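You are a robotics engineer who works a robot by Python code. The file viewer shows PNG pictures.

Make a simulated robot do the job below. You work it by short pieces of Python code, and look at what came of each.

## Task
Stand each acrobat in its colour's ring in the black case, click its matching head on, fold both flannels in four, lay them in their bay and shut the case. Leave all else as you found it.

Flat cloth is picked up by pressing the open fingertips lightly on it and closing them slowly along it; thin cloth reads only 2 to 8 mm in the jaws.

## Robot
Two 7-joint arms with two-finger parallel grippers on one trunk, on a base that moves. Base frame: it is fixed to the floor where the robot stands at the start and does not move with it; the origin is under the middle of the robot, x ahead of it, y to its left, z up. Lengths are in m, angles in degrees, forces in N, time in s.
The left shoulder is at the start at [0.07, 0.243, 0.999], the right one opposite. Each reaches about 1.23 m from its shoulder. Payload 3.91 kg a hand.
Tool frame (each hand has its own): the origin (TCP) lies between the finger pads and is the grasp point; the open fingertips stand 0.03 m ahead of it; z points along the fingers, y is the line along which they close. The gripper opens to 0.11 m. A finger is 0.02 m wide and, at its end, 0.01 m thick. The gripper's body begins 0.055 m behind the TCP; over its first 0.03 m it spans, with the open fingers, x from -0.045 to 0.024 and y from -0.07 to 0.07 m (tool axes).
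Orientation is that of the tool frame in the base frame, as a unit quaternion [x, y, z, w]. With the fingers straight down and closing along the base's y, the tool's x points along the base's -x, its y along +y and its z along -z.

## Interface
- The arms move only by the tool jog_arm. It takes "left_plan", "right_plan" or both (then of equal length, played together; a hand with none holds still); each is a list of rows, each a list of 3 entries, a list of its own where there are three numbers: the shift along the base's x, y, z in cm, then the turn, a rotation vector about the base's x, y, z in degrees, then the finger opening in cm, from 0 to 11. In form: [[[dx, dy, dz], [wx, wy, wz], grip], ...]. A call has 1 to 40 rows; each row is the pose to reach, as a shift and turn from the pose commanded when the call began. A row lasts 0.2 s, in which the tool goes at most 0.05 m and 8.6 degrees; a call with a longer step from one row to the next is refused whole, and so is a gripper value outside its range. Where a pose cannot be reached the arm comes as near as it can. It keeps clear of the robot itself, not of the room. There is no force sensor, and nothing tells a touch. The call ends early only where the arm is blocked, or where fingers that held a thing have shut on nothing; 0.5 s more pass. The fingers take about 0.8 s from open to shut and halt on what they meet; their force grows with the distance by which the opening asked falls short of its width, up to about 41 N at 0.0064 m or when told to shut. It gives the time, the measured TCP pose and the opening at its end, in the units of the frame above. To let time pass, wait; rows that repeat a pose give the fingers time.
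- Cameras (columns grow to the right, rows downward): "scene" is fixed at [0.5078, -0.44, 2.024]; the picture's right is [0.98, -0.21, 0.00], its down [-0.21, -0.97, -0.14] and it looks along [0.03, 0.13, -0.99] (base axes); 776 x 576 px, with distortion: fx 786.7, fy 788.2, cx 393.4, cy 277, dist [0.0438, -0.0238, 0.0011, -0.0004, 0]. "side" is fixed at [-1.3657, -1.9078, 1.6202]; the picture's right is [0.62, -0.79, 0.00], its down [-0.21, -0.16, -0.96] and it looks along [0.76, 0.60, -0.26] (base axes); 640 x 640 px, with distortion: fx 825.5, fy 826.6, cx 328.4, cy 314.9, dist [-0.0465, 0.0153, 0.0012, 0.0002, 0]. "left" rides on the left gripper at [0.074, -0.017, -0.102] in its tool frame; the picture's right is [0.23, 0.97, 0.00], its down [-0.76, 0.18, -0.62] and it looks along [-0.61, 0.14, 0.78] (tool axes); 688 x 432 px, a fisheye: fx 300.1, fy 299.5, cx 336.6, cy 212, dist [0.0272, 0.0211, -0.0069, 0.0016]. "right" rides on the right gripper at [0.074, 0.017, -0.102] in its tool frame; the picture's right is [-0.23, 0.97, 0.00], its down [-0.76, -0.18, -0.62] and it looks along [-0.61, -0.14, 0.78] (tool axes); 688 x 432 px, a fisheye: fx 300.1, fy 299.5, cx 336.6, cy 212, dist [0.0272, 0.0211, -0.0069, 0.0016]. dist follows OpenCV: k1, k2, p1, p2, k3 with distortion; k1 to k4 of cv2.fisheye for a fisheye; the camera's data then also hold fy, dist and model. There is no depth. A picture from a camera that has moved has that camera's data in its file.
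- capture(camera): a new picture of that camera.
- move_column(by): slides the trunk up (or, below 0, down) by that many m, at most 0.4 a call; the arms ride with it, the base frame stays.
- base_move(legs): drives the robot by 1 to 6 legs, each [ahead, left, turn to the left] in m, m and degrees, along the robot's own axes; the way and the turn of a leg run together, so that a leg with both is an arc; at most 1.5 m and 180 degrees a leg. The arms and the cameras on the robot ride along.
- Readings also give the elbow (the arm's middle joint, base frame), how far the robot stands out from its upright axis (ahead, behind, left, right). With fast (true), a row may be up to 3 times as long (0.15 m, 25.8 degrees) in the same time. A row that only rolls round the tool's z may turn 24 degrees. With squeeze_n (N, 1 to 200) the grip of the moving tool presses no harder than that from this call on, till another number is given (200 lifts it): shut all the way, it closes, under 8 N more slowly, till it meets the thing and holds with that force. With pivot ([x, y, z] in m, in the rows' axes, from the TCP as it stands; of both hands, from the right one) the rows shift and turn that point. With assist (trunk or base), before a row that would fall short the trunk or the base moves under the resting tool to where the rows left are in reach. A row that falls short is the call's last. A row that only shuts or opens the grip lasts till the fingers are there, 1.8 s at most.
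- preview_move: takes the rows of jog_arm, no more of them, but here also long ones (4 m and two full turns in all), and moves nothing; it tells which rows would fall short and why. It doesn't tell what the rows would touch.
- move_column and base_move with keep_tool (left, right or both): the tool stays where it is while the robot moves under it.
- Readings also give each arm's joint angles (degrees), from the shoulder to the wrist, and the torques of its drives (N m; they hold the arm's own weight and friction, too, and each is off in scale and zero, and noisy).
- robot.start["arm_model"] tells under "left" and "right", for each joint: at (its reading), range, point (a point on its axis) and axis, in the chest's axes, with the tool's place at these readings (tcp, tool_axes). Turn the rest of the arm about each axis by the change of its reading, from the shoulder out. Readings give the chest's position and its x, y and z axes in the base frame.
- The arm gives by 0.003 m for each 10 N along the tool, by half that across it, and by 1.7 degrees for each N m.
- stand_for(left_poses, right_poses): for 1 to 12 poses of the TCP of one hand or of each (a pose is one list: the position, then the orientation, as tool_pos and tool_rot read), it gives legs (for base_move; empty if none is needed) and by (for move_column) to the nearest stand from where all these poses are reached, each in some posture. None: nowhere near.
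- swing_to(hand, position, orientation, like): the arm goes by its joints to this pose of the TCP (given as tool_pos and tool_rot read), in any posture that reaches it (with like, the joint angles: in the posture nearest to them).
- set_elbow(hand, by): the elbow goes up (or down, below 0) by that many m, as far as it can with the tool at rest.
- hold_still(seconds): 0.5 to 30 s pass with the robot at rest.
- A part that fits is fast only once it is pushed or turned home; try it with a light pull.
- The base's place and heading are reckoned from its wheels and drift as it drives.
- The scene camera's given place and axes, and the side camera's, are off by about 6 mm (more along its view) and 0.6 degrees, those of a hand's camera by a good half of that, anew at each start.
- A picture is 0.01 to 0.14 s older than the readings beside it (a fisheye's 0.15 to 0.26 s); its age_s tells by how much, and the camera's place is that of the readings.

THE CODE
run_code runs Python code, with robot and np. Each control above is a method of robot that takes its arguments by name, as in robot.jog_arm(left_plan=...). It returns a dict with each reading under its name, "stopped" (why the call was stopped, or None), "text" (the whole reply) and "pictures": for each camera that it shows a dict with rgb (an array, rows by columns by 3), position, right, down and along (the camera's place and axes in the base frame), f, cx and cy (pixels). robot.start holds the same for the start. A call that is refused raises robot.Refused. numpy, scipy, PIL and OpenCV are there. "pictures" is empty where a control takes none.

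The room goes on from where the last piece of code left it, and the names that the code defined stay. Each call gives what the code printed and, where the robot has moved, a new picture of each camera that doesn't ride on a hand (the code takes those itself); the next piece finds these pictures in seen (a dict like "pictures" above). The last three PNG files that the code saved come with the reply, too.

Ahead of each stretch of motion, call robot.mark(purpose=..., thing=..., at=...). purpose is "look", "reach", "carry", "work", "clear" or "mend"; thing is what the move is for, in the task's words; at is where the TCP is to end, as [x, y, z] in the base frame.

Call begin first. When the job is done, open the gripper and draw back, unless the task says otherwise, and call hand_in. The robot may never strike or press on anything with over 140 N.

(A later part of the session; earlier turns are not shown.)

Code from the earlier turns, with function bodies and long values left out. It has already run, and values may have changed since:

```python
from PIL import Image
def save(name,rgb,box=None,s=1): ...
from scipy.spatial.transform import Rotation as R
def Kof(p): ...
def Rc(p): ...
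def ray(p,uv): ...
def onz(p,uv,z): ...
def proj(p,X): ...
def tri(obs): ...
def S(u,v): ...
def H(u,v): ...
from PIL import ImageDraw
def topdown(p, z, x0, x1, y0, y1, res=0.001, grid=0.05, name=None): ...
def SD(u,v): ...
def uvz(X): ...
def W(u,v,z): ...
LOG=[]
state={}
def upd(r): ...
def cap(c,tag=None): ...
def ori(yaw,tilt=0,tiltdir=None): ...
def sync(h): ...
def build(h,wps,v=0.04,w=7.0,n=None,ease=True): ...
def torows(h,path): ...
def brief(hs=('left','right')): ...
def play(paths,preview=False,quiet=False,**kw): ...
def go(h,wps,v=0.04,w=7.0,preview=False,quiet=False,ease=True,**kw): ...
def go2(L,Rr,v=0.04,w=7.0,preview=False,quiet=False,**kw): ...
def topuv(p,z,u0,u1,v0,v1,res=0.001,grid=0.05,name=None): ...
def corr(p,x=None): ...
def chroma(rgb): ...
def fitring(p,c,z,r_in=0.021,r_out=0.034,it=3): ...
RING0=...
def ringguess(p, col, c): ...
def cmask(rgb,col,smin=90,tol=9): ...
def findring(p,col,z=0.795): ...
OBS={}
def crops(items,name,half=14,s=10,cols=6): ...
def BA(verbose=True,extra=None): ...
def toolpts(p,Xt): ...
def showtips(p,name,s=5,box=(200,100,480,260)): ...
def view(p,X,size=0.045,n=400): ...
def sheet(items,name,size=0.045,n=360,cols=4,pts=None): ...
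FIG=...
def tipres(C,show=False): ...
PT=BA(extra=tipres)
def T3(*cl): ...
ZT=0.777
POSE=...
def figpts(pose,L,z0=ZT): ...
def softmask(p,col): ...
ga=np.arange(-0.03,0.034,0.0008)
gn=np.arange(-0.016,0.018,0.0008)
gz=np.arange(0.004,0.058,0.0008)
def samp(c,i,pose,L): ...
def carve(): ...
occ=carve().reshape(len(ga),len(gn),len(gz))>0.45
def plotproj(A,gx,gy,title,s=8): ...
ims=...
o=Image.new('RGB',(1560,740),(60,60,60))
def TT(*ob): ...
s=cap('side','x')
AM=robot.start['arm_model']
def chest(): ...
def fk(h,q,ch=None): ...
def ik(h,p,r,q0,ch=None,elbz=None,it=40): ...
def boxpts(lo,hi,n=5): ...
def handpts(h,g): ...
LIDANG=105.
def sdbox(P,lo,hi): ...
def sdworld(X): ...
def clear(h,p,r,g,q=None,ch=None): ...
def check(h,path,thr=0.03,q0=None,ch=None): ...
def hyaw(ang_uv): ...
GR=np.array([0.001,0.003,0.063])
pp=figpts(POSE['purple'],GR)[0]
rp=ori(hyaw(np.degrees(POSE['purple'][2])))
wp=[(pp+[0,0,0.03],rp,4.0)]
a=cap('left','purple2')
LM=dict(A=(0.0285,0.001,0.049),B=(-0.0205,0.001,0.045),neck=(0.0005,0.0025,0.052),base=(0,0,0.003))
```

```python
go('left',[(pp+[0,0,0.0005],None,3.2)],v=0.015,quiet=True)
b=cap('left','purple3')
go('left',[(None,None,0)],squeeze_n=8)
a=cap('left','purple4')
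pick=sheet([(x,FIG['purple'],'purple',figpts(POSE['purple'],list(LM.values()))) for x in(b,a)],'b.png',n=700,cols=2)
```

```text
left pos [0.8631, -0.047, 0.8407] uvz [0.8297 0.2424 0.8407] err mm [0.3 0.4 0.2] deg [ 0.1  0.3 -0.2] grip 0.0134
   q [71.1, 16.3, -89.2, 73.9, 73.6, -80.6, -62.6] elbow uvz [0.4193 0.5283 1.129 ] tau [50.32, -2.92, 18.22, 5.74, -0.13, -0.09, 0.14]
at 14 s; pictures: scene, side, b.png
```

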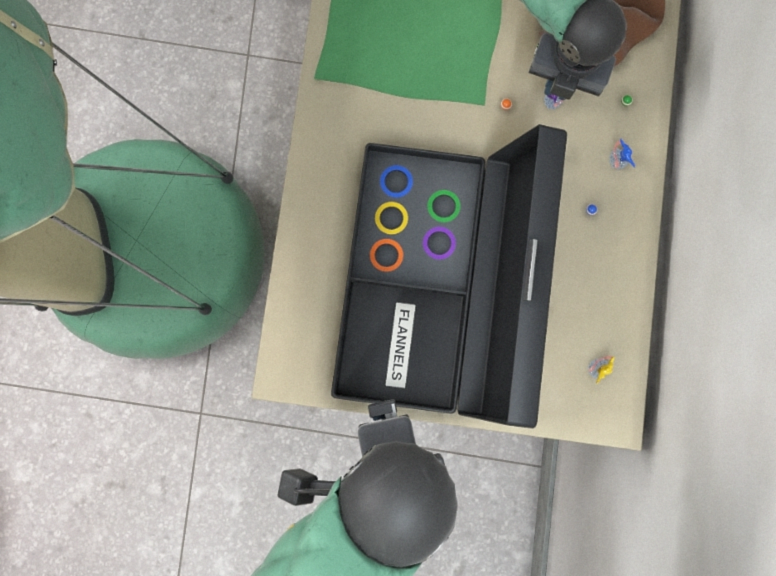

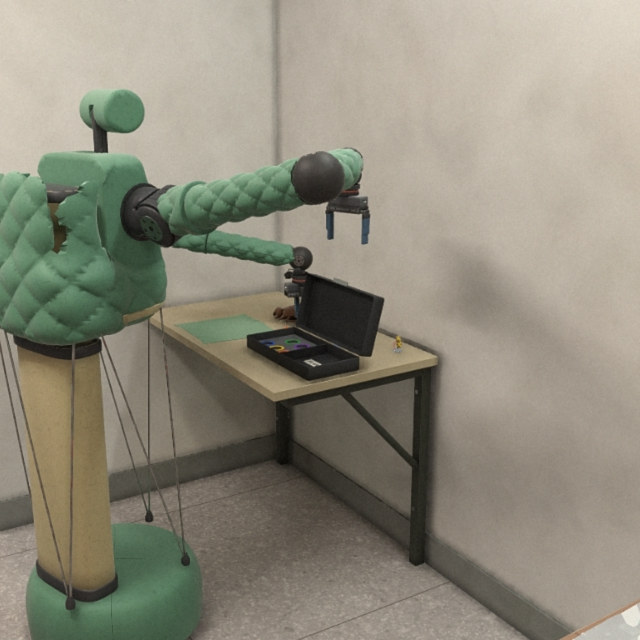

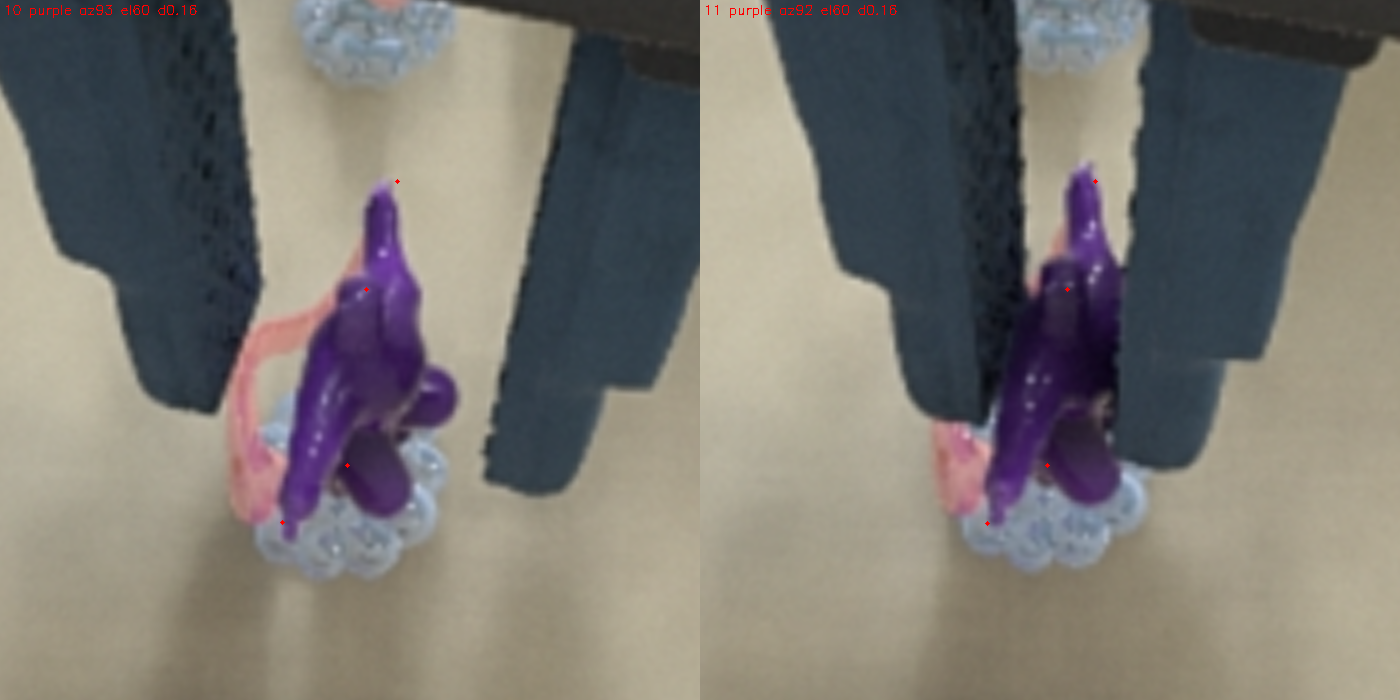

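```python
import time
c=cap('left','purple5');print([ (x['age_s'],x['position']) for x in(b,a,c)],np.abs(c['rgb'].astype(int)-a['rgb']).mean())
def inhand(h,pose,z0=ZT):
    # base centre of the figure in the tool frame
    return R.from_quat(state[h+'_tool_rot']).inv().apply(figpts(pose,[0,0,0],z0)[0]-state[h+'_tool_pos'])
IH=inhand('left',POSE['purple']);print(IH)
rr=ori(-19.4);ZF=0.787
tgt=PT['ring_purple'].copy();tgt[2]=ZF;tp=tgt-rr.apply(IH)
wp=[(pp+[0,0,0.06],rp,None,0.025),(W(0.70,0.215,0.945),ori(-80),None),(W(0.66,0.07,0.945),ori(-35),None),(tp+[0,0,0.06],rr,None),(tp+[0,0,0.03],rr,None,0.02)]
check('left',build('left',wp))
robot.mark(purpose='carry',thing='purple acrobat',at=list(tp))
go('left',wp)
a=cap('left','pring0');time.sleep(0.4);b=cap('left','pring1');print(a['position'],b['position'],a['age_s'],b['age_s'],np.abs(b['rgb'].astype(int)-a['rgb']).mean())
for x in(a,b): print(findring(x,'green',0.798))
save('l.png',b['rgb'],s=2)
```

```text
[(0.196, array([0.8858, 0.0253, 0.9412])), (0.195, array([0.887 , 0.0248, 0.9418])), (0.195, array([0.887 , 0.0248, 0.9418]))] 1.764782739376974
[-0.0014  0.0033  0.0637]
left 21 rows; ik err 0.0002 end q [ 63.   5. -84.  93.  63. -94.  66.] elbow [0.4418 0.4181 1.0529] {}
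left pos [0.6263, -0.248, 0.8805] uvz [ 0.6731 -0.0259  0.8805] err mm [ 0.2 -0.2 -0.2] deg [-0.2 -0.1 -0.2] grip 0.0133
   q [62.6, 5.1, -84.1, 93.9, 62.5, -94.1, 66.6] elbow uvz [0.4372 0.4233 1.053 ] tau [40.98, -9.33, 18.52, 9.14, -0.16, -0.07, 0.08]
[ 0.5506 -0.2391  0.9816] [ 0.5506 -0.2391  0.9816] 0.208 0.208 2.981397367571059
(array([422.7821, 146.1654]), array([ 0.6489, -0.1894]), np.float64(0.025987201701482894), 48, np.float64(5.4226671733337755e-05))
(array([422.7839, 146.1677]), array([ 0.6489, -0.1894]), np.float64(0.025982615352232168), 48, np.float64(5.5328951124511456e-05))
at 19 s; pictures: scene, side, l.png
```

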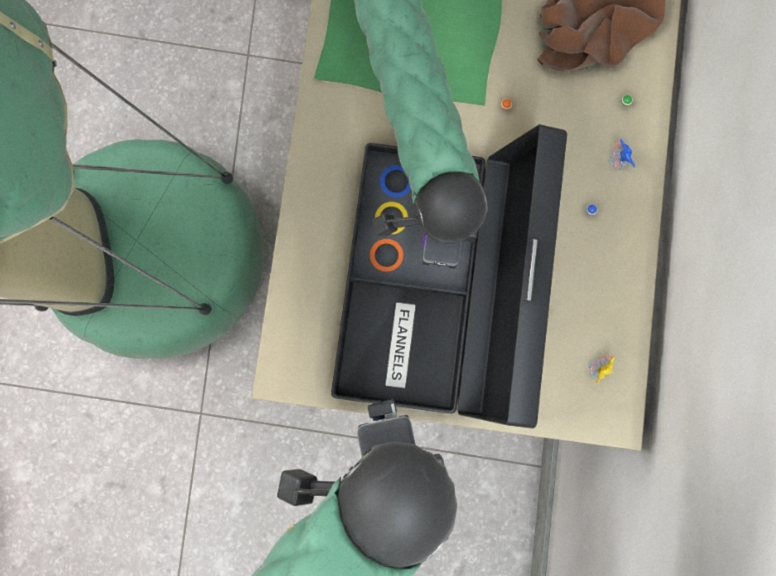

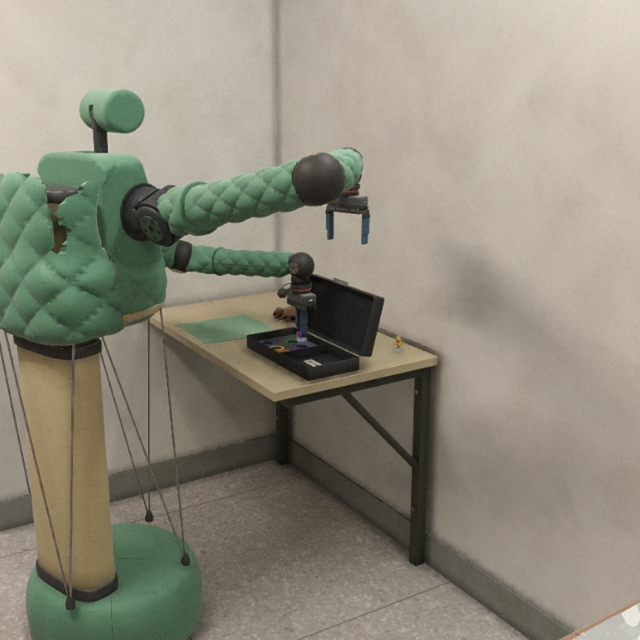

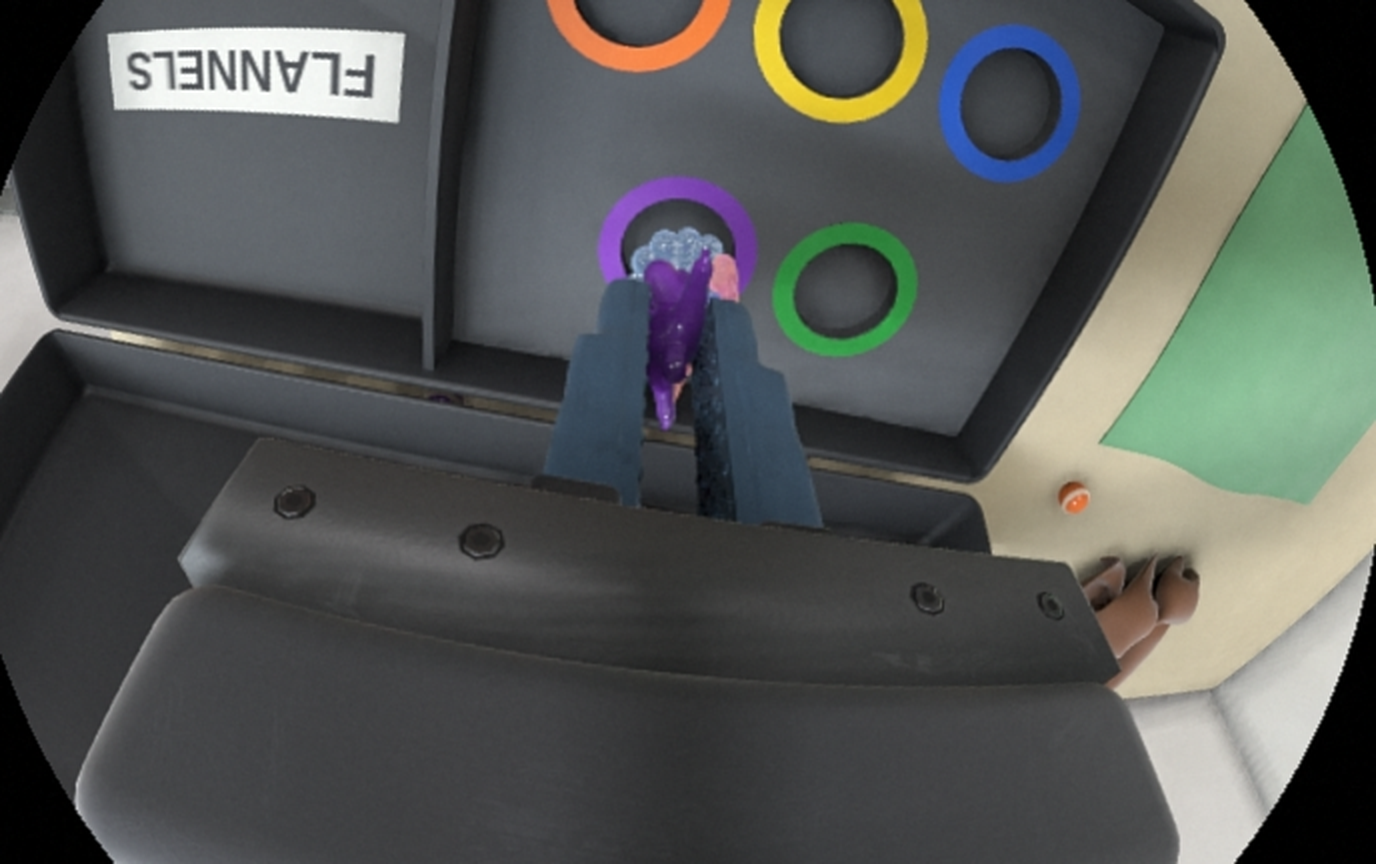

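```python
# camera mount in the tool frame, from pictures at rest
MOUNT={}
for h,ids in dict(left=[2,4,11,14],right=[3,5]).items():
    ts=[];rs=[]
    for i in ids:
        p=LOG[i];rt=R.from_quat(p['tq']);ts.append(rt.inv().apply(p['position']-p['tp']));rs.append(rt.inv()*R.from_matrix(Rc(p)))
    MOUNT[h]=(np.mean(ts,0),R.concatenate(rs).mean());print(h,np.array(ts),[np.degrees((r*MOUNT[h][1].inv()).magnitude()).round(2) for r in rs])
_cap=cap
def cap(c,tag=None,wait=0.5):
    if wait: time.sleep(wait)
    p=_cap(c,tag)
    if c in MOUNT:
        rt=R.from_matrix(Rc(p))*MOUNT[c][1].inv();p['tq']=rt.as_quat();p['tp']=p['position']-rt.apply(MOUNT[c][0])
    return p
for k in RING0: RING0[k]=PT['ring_'+k]
def addrings(p,minn=30,maxs=0.00025):
    for col in RING0:
        f=findring(p,col,PT['ring_'+col][2])
        if f:
            ok=f[3]>=minn and f[4]<maxs
            print(p['i'],col,np.round((uvz([*f[1],0])-uvz(PT['ring_'+col]))[:2]*1000,2),round(f[2],4),f[3],round(f[4]*1000,2),ok)
            if ok: OBS[(p['i'],'ring_'+col)]=f[0]
addrings(b)
i=b['i']
new={(i,'lab2'):H(404,33),(i,'lab1'):H(399,122),(i,'lab3'):H(108,33),(i,'lab4'):H(114,109),(i,'fc_br'):H(1099,442),(i,'oh'):H(1074,497),(9,'fc_br'):H(388,306),(9,'oh'):H(464,297),(9,'gh'):H(1011,239)}
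crops([(LOG[i],uv,'%d %s'%(i,n)) for (i,n),uv in new.items()],'a.png',half=16,s=9,cols=5)
print('purple head',[uvz(onz(corr(b),H(445,400),z)) for z in(0.78,0.785,0.79)])
save('b.png',b['rgb'],(190,170,260,220),s=14)
save('c.png',b['rgb'],(280,0,560,200),s=5)
```

```text
left [[ 0.0745 -0.0173 -0.1011]
 [ 0.0741 -0.0171 -0.1012]
 [ 0.0736 -0.0176 -0.1011]
 [ 0.074  -0.0174 -0.1012]] [np.float64(0.1), np.float64(0.04), np.float64(0.06), np.float64(0.07)]
right [[ 0.0743  0.0167 -0.1015]
 [ 0.074   0.0168 -0.1016]] [np.float64(0.04), np.float64(0.04)]
14 green [ 0.66 -0.84] 0.026 48 0.06 True
14 purple [ 0.75 -0.78] 0.0261 34 0.58 False
14 blue [ 0.58 -0.51] 0.0261 44 0.06 True
14 yellow [ 0.51 -0.73] 0.026 29 0.04 False
14 orange [ 0.55 -0.91] 0.0259 21 0.04 False
purple head [array([ 0.7685, -0.1056,  0.78  ]), array([ 0.7643, -0.104 ,  0.785 ]), array([ 0.7602, -0.1024,  0.79  ])]
at 19 s; pictures: a.png, b.png, c.png
```

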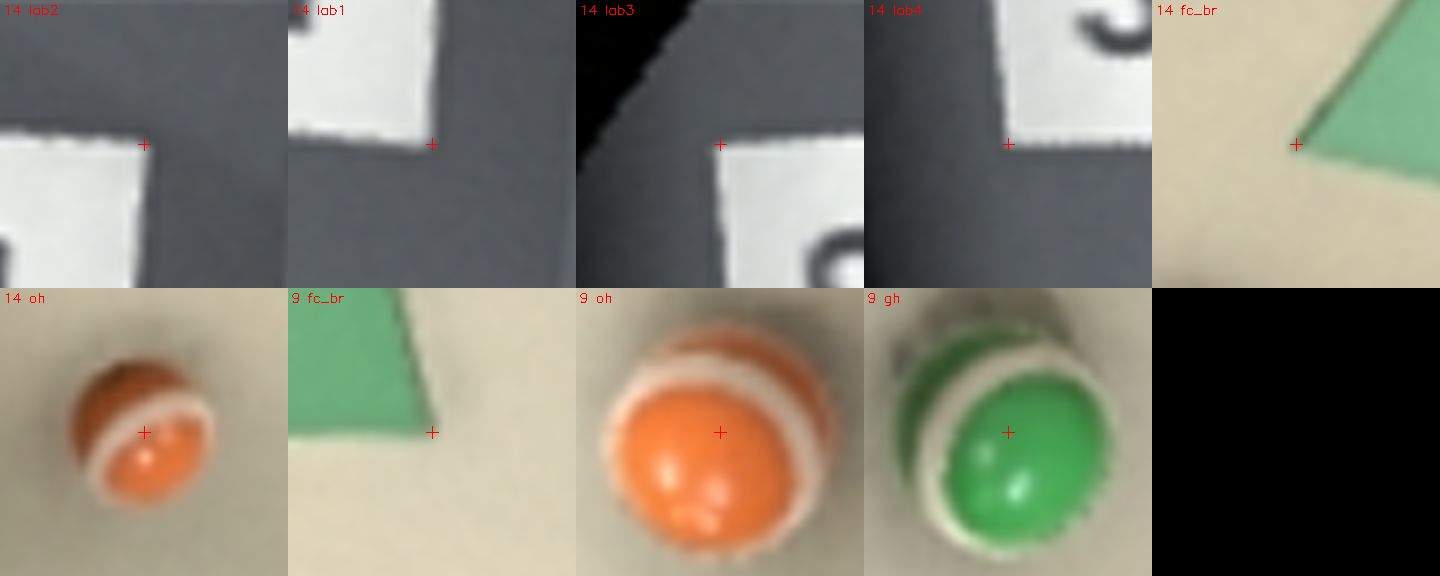

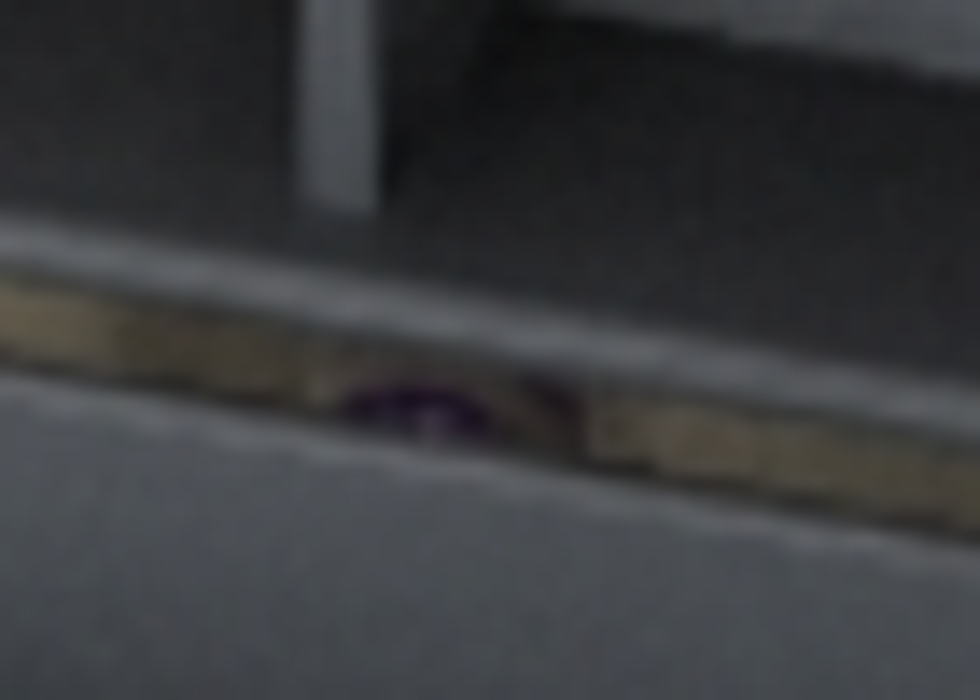

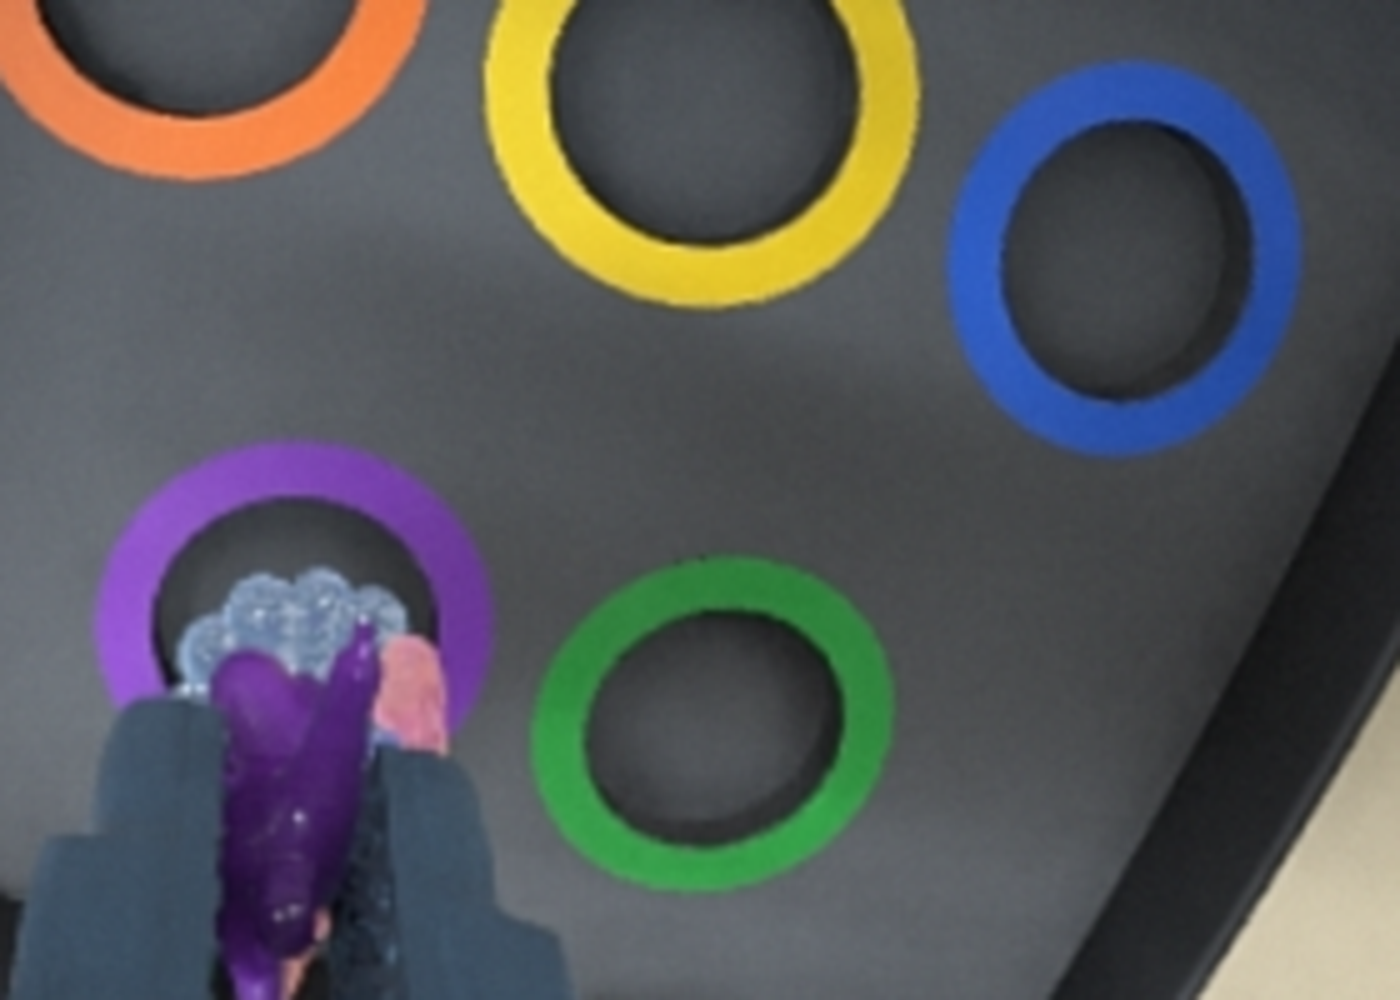

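```python
new[(i,'lab2')]=np.array(new[(i,'lab2')])+[0.6,0]; new[(i,'lab3')]=np.array(new[(i,'lab3')])+[-0.6,0]; new[(i,'lab1')]=np.array(new[(i,'lab1')])+[-0.2,0.5]
for k,v in new.items():
    if k[0]==i: OBS[k]=np.array(v)
PT=BA(extra=tipres)
for k in RING0: RING0[k]=PT['ring_'+k]
def C5(x,y): return (280+(x+.5)/5-.5,(y+.5)/5-.5)
q=corr(b)
for col,top,fl in [('blue',[(1252,260),(1003,260),(1130,120),(1125,402)],[(1222,240),(1205,318),(1165,368)]),('green',[(845,715),(585,740),(720,610),(705,846)],[(790,783),(745,812),(700,818),(822,735)])]:
    c=PT['ring_'+col];rin=np.mean([np.linalg.norm(onz(q,C5(*x),c[2])-c) for x in top]);print('inner r',rin)
    for x in fl:
        zs=np.linspace(0.775,0.798,47);d=[np.linalg.norm((onz(q,C5(*x),z)-c)[:2])-rin for z in zs];print(col,zs[np.argmin(np.abs(d))])
pick=sheet([(LOG[11],toolpts(LOG[11],[0,0,0.04]),'grip'),(b,toolpts(b,[0,0,0.04]),'carry')],'b.png',n=600,cols=2,size=0.035)
```

```text
scene [3.1 3.2 3.2] [-0.23  0.12 -0.03] +- [4.4 4.5 2.7] [0.21 0.2  0.12]
left [0.3 2.7 1. ] [-0.17  0.23  0.16] +- [0.3 0.5 1. ] [0.11 0.09 0.08]
right [-2.3  0.4  0.5] [-0.05  0.09  0.15] +- [0.4 0.5 1. ] [0.13 0.1  0.09]
side [0. 0. 0.] [-0.  0. -0.] +- [ 5.  5. 10.] [0.5 0.5 0.5]
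bh [0.9104 0.0643 0.7851] [0.9 1.  2.1]
fc_bl [0.7233 0.4988 0.7787] [1.6 1.7 1.2]
fc_br [0.7218 0.2177 0.7786] [0.6 0.6 1.2]
fc_fl [0.4396 0.5073 0.7787] [1.3 1.7 1.2]
fc_fr [0.4389 0.2261 0.7787] [1.  1.4 1.2]
gh [0.9498 0.2527 0.7833] [1.1 0.9 2.1]
lab1 [ 0.6495 -0.1231  0.7867] [0.6 0.5 1. ]
lab2 [ 0.6195 -0.1235  0.7865] [0.6 0.5 1. ]
lab3 [ 0.6194 -0.254   0.7865] [0.6 0.6 1.1]
lab4 [ 0.6493 -0.2536  0.7865] [0.7 0.6 1.1]
oh [0.7559 0.2219 0.7848] [0.6 0.5 1.2]
ring_blue [0.5945 0.0675 0.7979] [0.5 0.5 1. ]
ring_green [0.6746 0.0373 0.7979] [0.4 0.4 0.9]
ring_orange [ 0.5944 -0.0525  0.798 ] [0.5 0.5 1. ]
ring_purple [ 0.6745 -0.0227  0.7979] [0.5 0.5 1. ]
ring_yellow [0.5945 0.0074 0.7979] [0.5 0.5 1. ]
rms 0.2015993060119184 {}
inner r 0.018578016736932046
blue 0.7895000000000001
blue 0.79
blue 0.7915000000000001
inner r 0.018620244981619773
green 0.791
green 0.791
green 0.7895000000000001
green 0.7905
at 19 s; pictures: b.png
```

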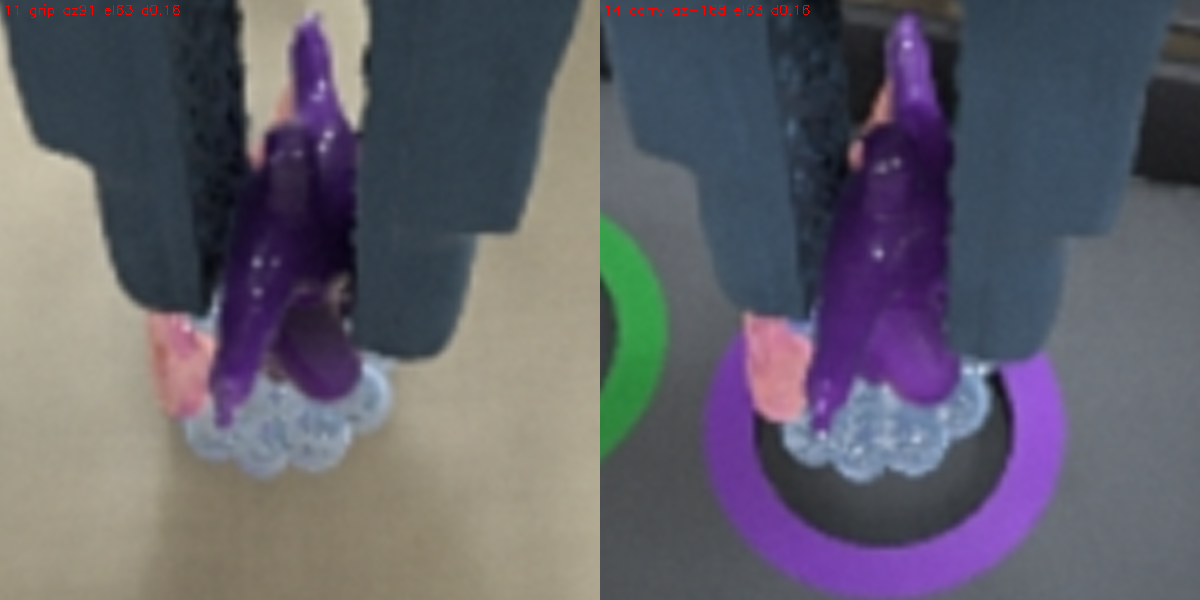

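```python
ZF=0.7897
tgt=PT['ring_purple'].copy();tgt[2]=ZF;tp=tgt-rr.apply(IH)
go('left',[(tp+[0,0,0.008],rr,None,0.012),(tp,rr,None,0.005)],ease=False)
a=cap('left','pset')
robot.mark(purpose='clear',thing='purple acrobat',at=list(tp+[0,0,0.05]))
go('left',[(None,None,3.0)],quiet=True)
b=cap('left','prel')
go('left',[(tp+[0,0,0.05],None,3.5)],v=0.025)
c=cap('left','pup')
POSE['purple_r']=np.array([*uvz(tgt)[:2],np.pi])
X=tgt+[0,0,0.03]
pick=sheet([(x,X,'p',figpts(POSE['purple_r'],list(LM.values()),ZF)) for x in(a,b,c)],'b.png',n=500,cols=3,size=0.035)
```

```text
left pos [0.6273, -0.2485, 0.8537] uvz [ 0.6742 -0.026   0.8537] err mm [ 1.1 -0.4  0.3] deg [-0.3  0.1 -0.2] grip 0.0133
   q [61.2, 5.0, -85.1, 92.4, 61.0, -92.4, 65.7] elbow uvz [0.431 0.42  1.041] tau [40.77, -10.82, 18.54, 9.14, -0.04, -0.11, 0.09]
left pos [0.6271, -0.2479, 0.9032] uvz [ 0.6738 -0.0255  0.9032] err mm [ 0.9  0.2 -0.2] deg [-0.2  0.  -0.2] grip 0.0342
   q [63.7, 5.1, -83.2, 94.8, 63.8, -95.5, 67.1] elbow uvz [0.4419 0.4249 1.064 ] tau [42.47, -10.02, 19.09, 8.69, -0.02, -0.21, 0.06]
at 23 s; pictures: scene, side, b.png
```

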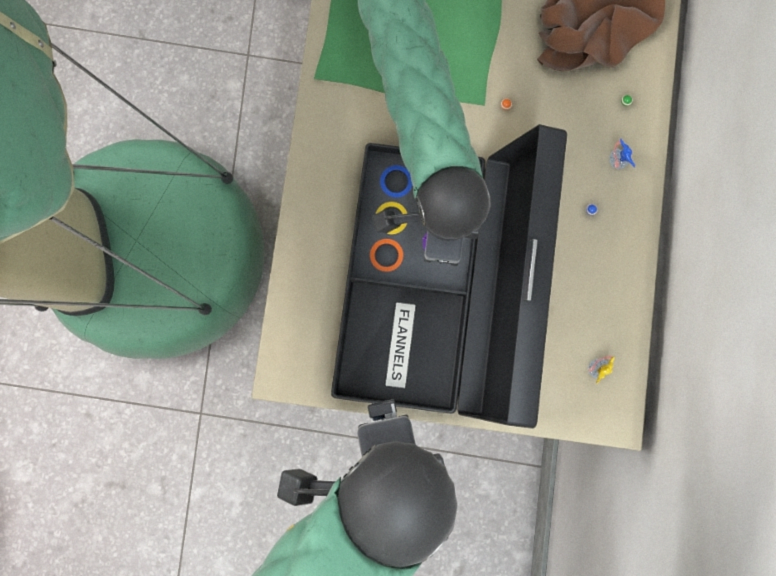

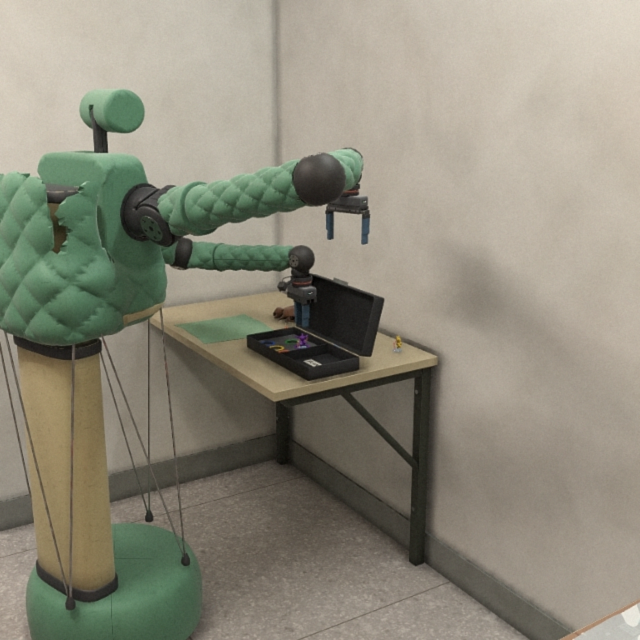

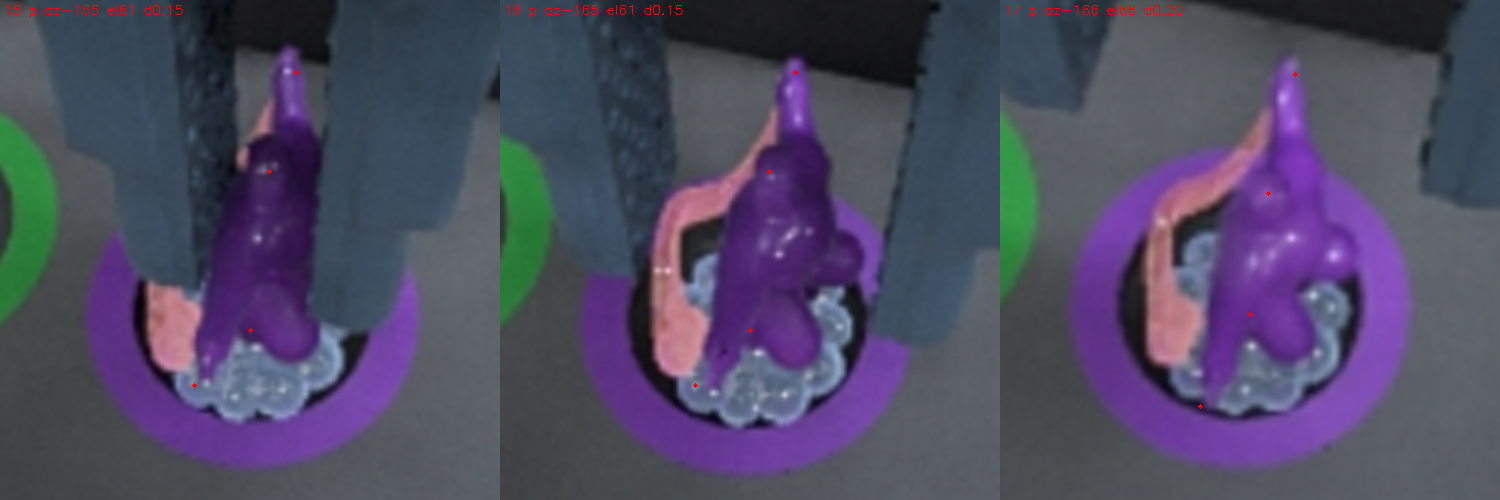

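```python
ZF=0.7888
s0=corr(LOG[0])
save('a.png',LOG[0]['rgb'],(500,400,700,576),s=6)
save('b.png',LOG[1]['rgb'],(380,320,520,640),s=4)
p=LOG[14];q=corr(p);rt=R.from_quat(p['tq'])
for uv in[(262,438),(1068,563),(179,558),(1120,669)]:
    d=rt.inv().apply(ray(q,H(*uv)));o=rt.inv().apply(q['position']-p['tp'])
    print(uv,o+d*(0.024-o[0])/d[0],o+d*(-0.055-o[2])/d[2])
for uv in[(540,445),(531,570),(556,445),(548,570)]: print(uv,[uvz(onz(s0,uv,z)) for z in(0,0.1)])
```

```text
(262, 438) [ 0.024  -0.0532 -0.0571] [ 0.0218 -0.0549 -0.055 ]
(1068, 563) [ 0.024   0.0539 -0.0569] [ 0.022   0.0568 -0.055 ]
(179, 558) [ 0.024  -0.0535 -0.0751] [-0.0112 -0.0811 -0.055 ]
(1120, 669) [ 0.024   0.0537 -0.075 ] [-0.011   0.1055 -0.055 ]
(540, 445) [array([ 1.0175, -0.3542,  0.    ]), array([ 0.9983, -0.349 ,  0.1   ])]
(531, 570) [array([ 1.0251, -0.6542,  0.    ]), array([ 1.0055, -0.6341,  0.1   ])]
(556, 445) [array([ 1.0573, -0.349 ,  0.    ]), array([ 1.0361, -0.344 ,  0.1   ])]
(548, 570) [array([ 1.0664, -0.6487,  0.    ]), array([ 1.0447, -0.6289,  0.1   ])]
at 23 s; pictures: a.png, b.png
```

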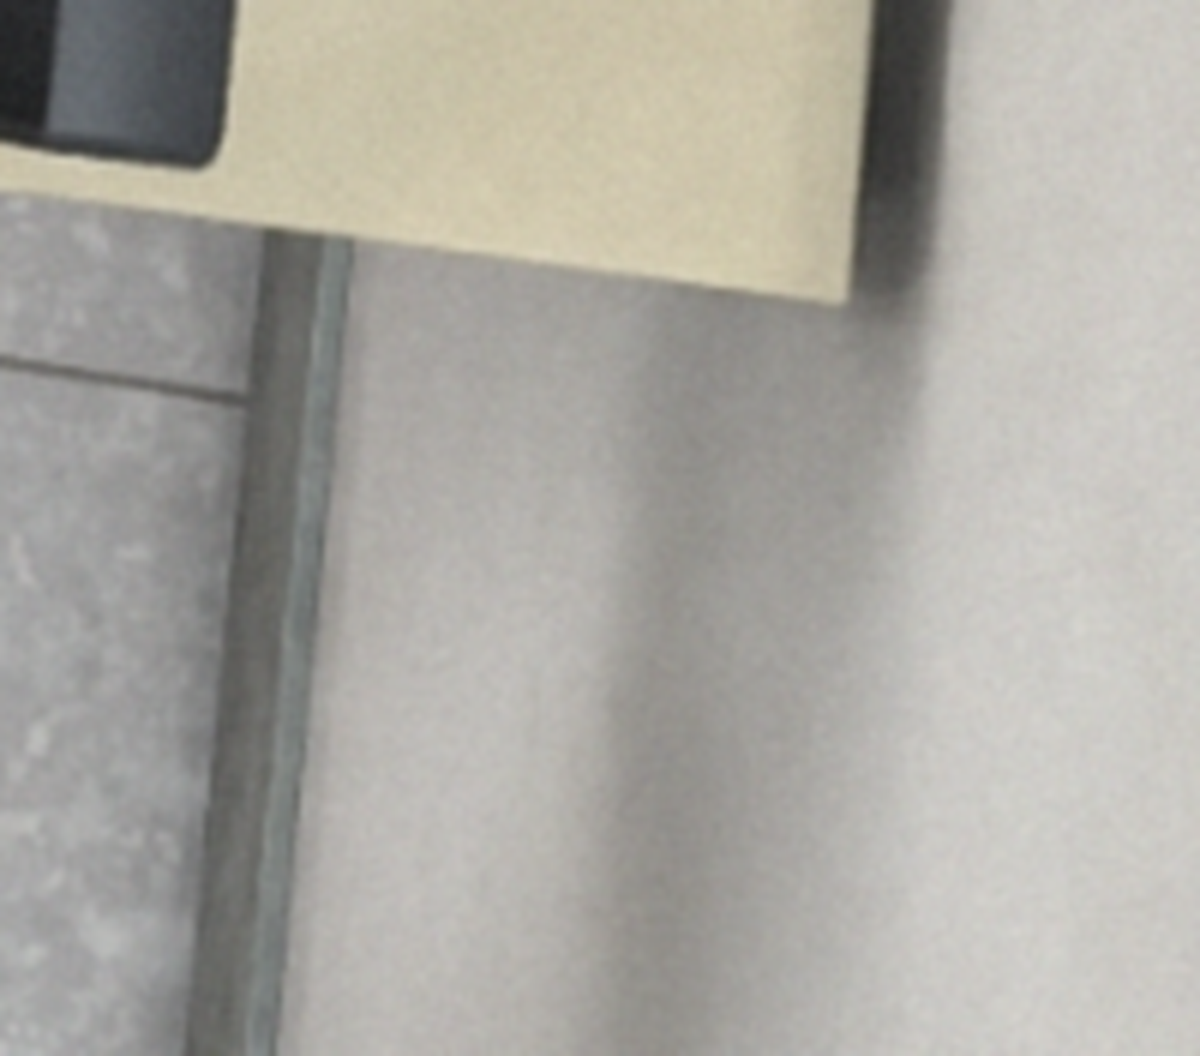

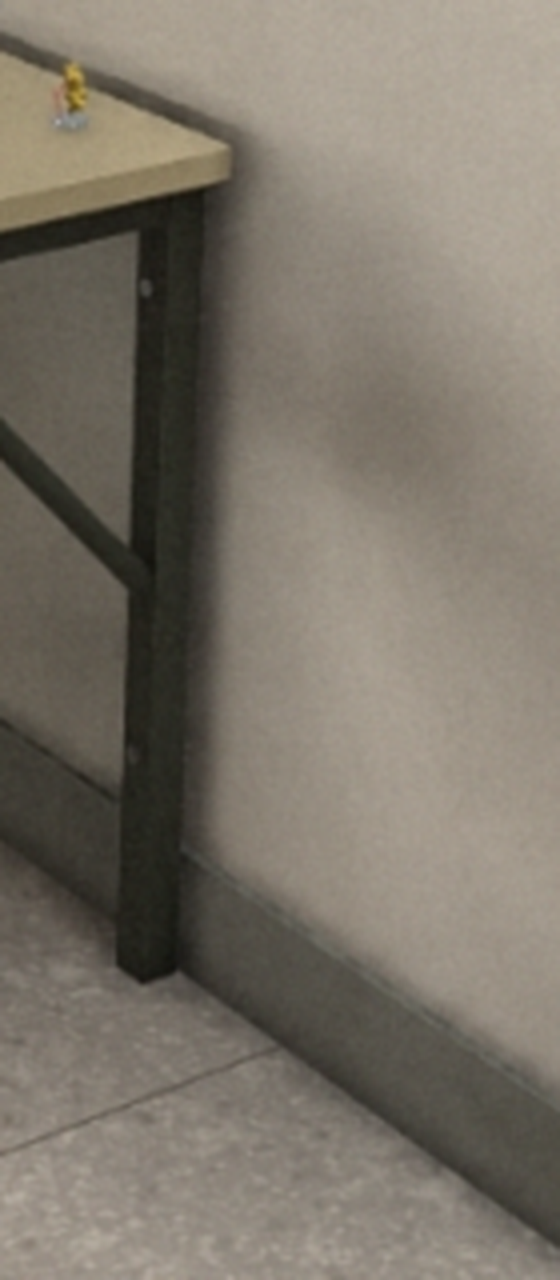

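```python
def handpts(h,g):
    g=g/200;s=-1 if h=='left' else 1;hw=max(0.058,g+0.017)
    return dict(fing=np.vstack([boxpts((-.01,sg*g,0),(.01,sg*(g+.01),.03),3) for sg in(-1,1)]+[boxpts((-.01,sg*g,-.055),(.01,sg*(g+.017),0),4) for sg in(-1,1)]),
      body=boxpts((-.045,-hw,-.11),(.024,hw,-.055),7),cam=boxpts((.06,s*.017-.02,-.138),(.105,s*.017+.02,-.092),3))
_sd=sdworld
def sdworld(X):
    d=_sd(X);P=uvz(X);d['wall']=np.minimum(1.036-P[:,0],0.77-P[:,1]);return d
def grasp_fig(pose,side,tilt,z0=ZT):
    # side +1: camera on the long arm's side, -1: on the ribbon arm's side
    r=ori(hyaw(np.degrees(pose[2])+(0 if side>0 else 180)),tilt)
    k=abs(tilt)/30
    c=figpts(pose,[0.001-side*0.0015*k*np.sign(tilt),0.003,0.040],z0)[0]
    return c-(0.023+0.002*min(k,1))*r.apply([0,0,1]),r
pg,rg=grasp_fig(POSE['green'],-1,30);zt=rg.apply([0,0,1])
wp=[(W(0.665,0.03,0.945),ori(-30,5),3.5),(W(0.70,0.19,0.955),ori(-75,18),3.5),(pg-0.085*zt,rg,3.5),(pg-0.035*zt,rg,3.5,0.025)]
check('left',build('left',wp+[(pg,rg,3.2)]))
robot.mark(purpose='reach',thing='green acrobat',at=list(pg))
go('left',wp)
a=cap('left','green1');save('l.png',a['rgb'],s=2)
LM=dict(A=(0.0295,0.002,0.049),B=(-0.021,0.0,0.046),neck=(0.0005,0.0025,0.0525),base=(0,0,0.003))
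pick=sheet([(a,FIG['green'],'green',figpts(POSE['green'],list(LM.values()))),(a,FIG['blue'],'blue',figpts(POSE['blue'],list(LM.values())))],'b.png',n=700,cols=2)
```

```text
left 18 rows; ik err 0.0001 end q [ 63.  14. -79.  68.  92. -71. -66.] elbow [0.4097 0.4984 1.0667] {}
left pos [0.8469, -0.1139, 0.8686] uvz [0.8366 0.1739 0.8686] err mm [ 0.8 -0.5 -0.4] deg [-0.1  0.1 -0. ] grip 0.0342
   q [64.3, 16.0, -76.4, 71.7, 91.5, -73.0, -64.5] elbow uvz [0.4011 0.5198 1.077 ] tau [49.08, -3.85, 18.49, 8.31, 0.29, 0.25, 0.15]
at 27 s; pictures: scene, side, l.png, b.png
```

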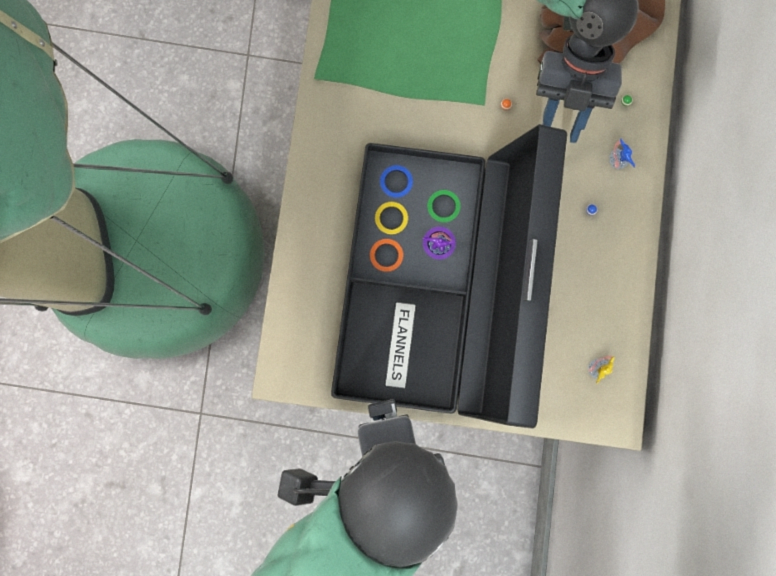

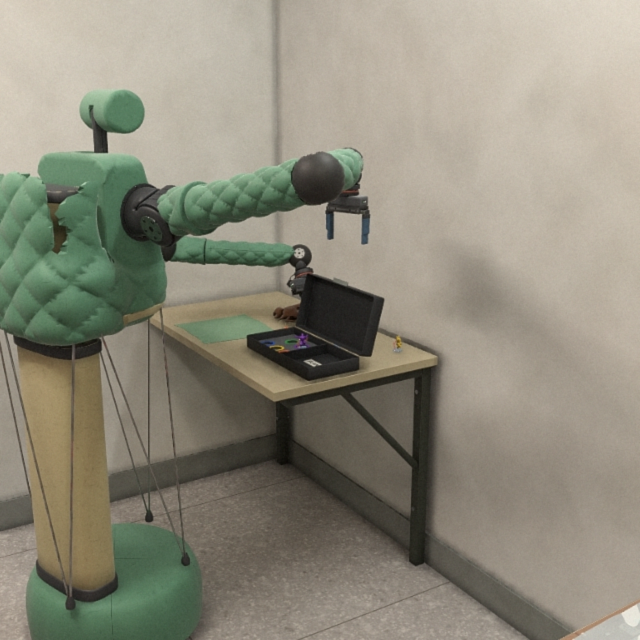

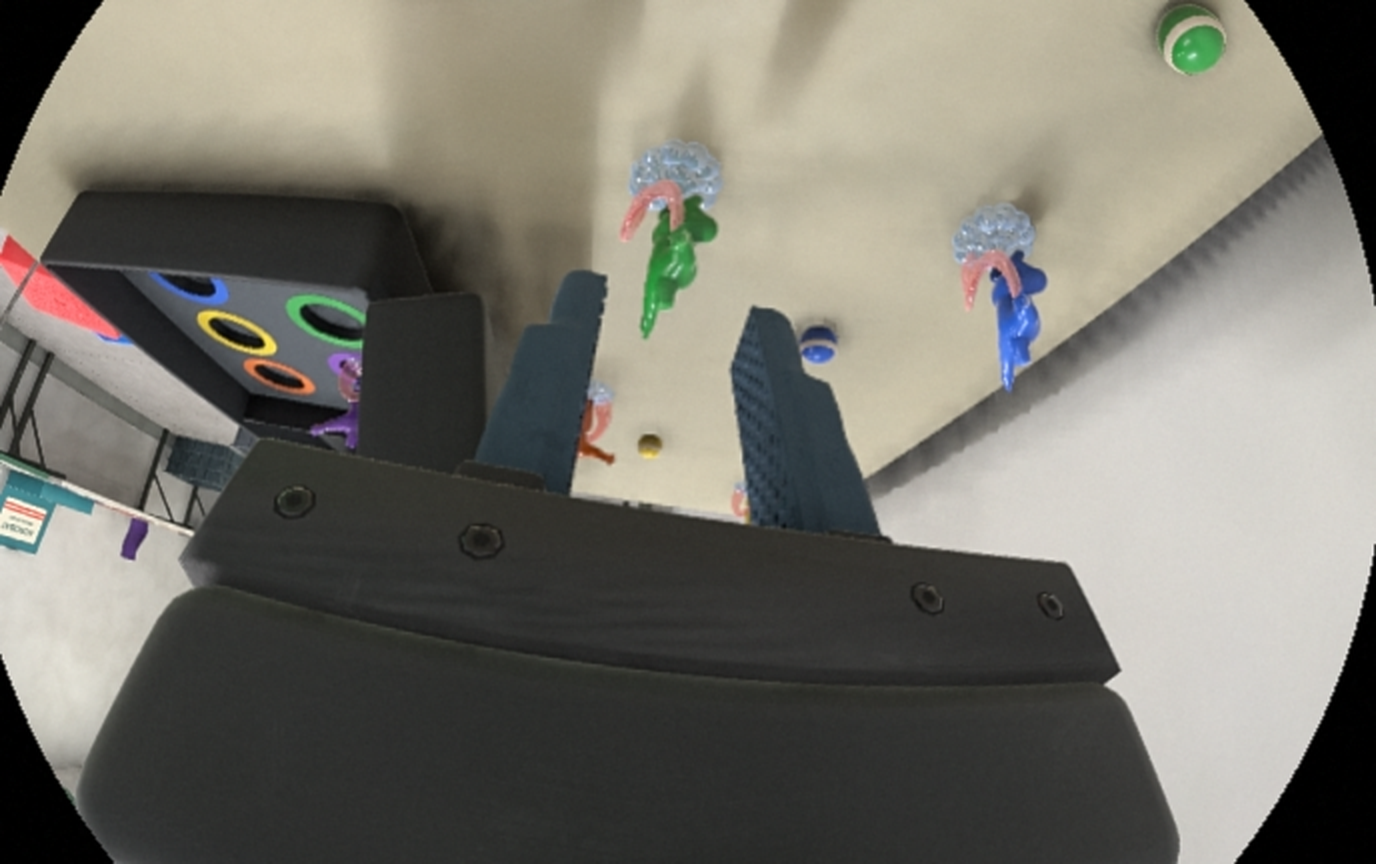

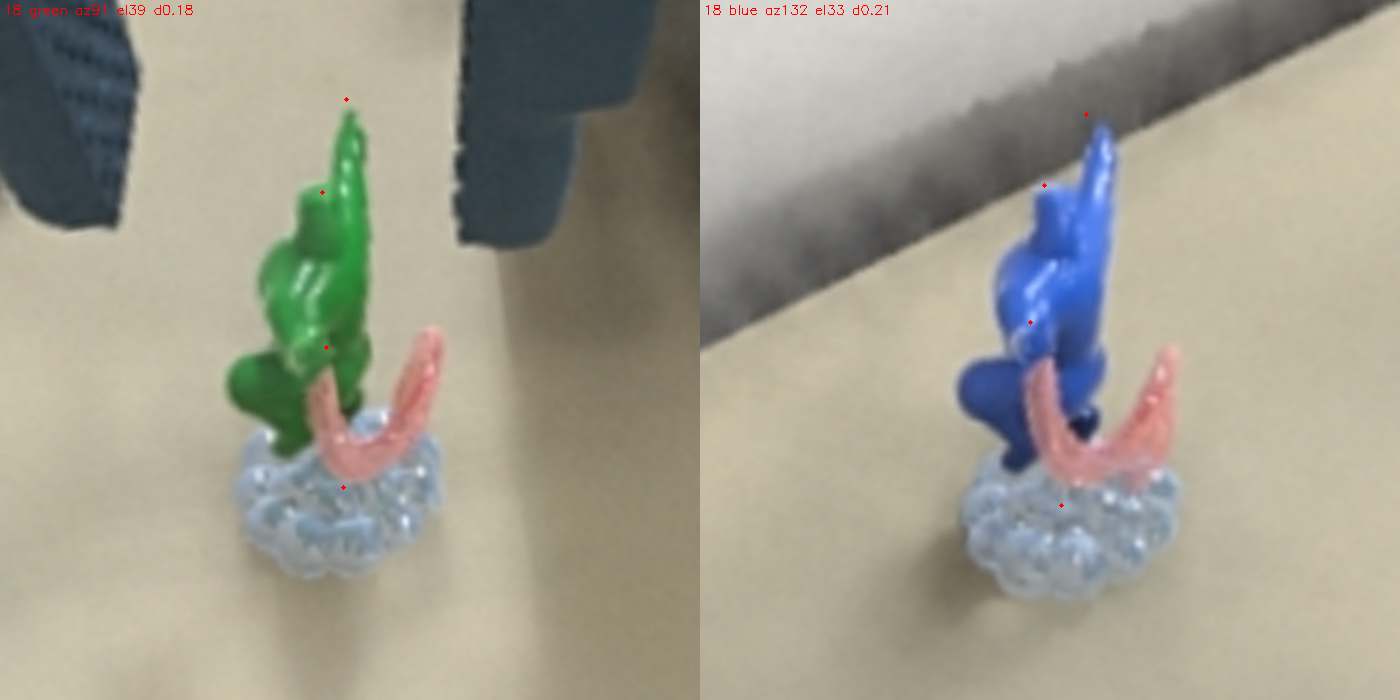

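```python
POSE['green']=POSE['green']+[0.0008,0,0]
pg,rg=grasp_fig(POSE['green'],-1,30)
pg=pg-[0.0006,-0.0004,0]
go('left',[(pg,rg,3.0)],v=0.014,quiet=True)
b=cap('left','green2')
go('left',[(None,None,0)],squeeze_n=8)
a=cap('left','green3')
pick=sheet([(x,FIG['green'],'green',figpts(POSE['green'],list(LM.values()))) for x in(b,a)],'b.png',n=700,cols=2)
```

```text
left pos [0.8408, -0.13, 0.8387] uvz [0.8362 0.1567 0.8387] err mm [ 1.4 -0.6  0. ] deg [ 0.   0.3 -0.1] grip 0.0133
   q [63.1, 14.3, -77.6, 69.7, 90.9, -71.2, -65.2] elbow uvz [0.4046 0.504  1.065 ] tau [48.79, -5.19, 16.58, 7.75, 0.17, 0.09, 0.15]
at 30 s; pictures: scene, side, b.png
```

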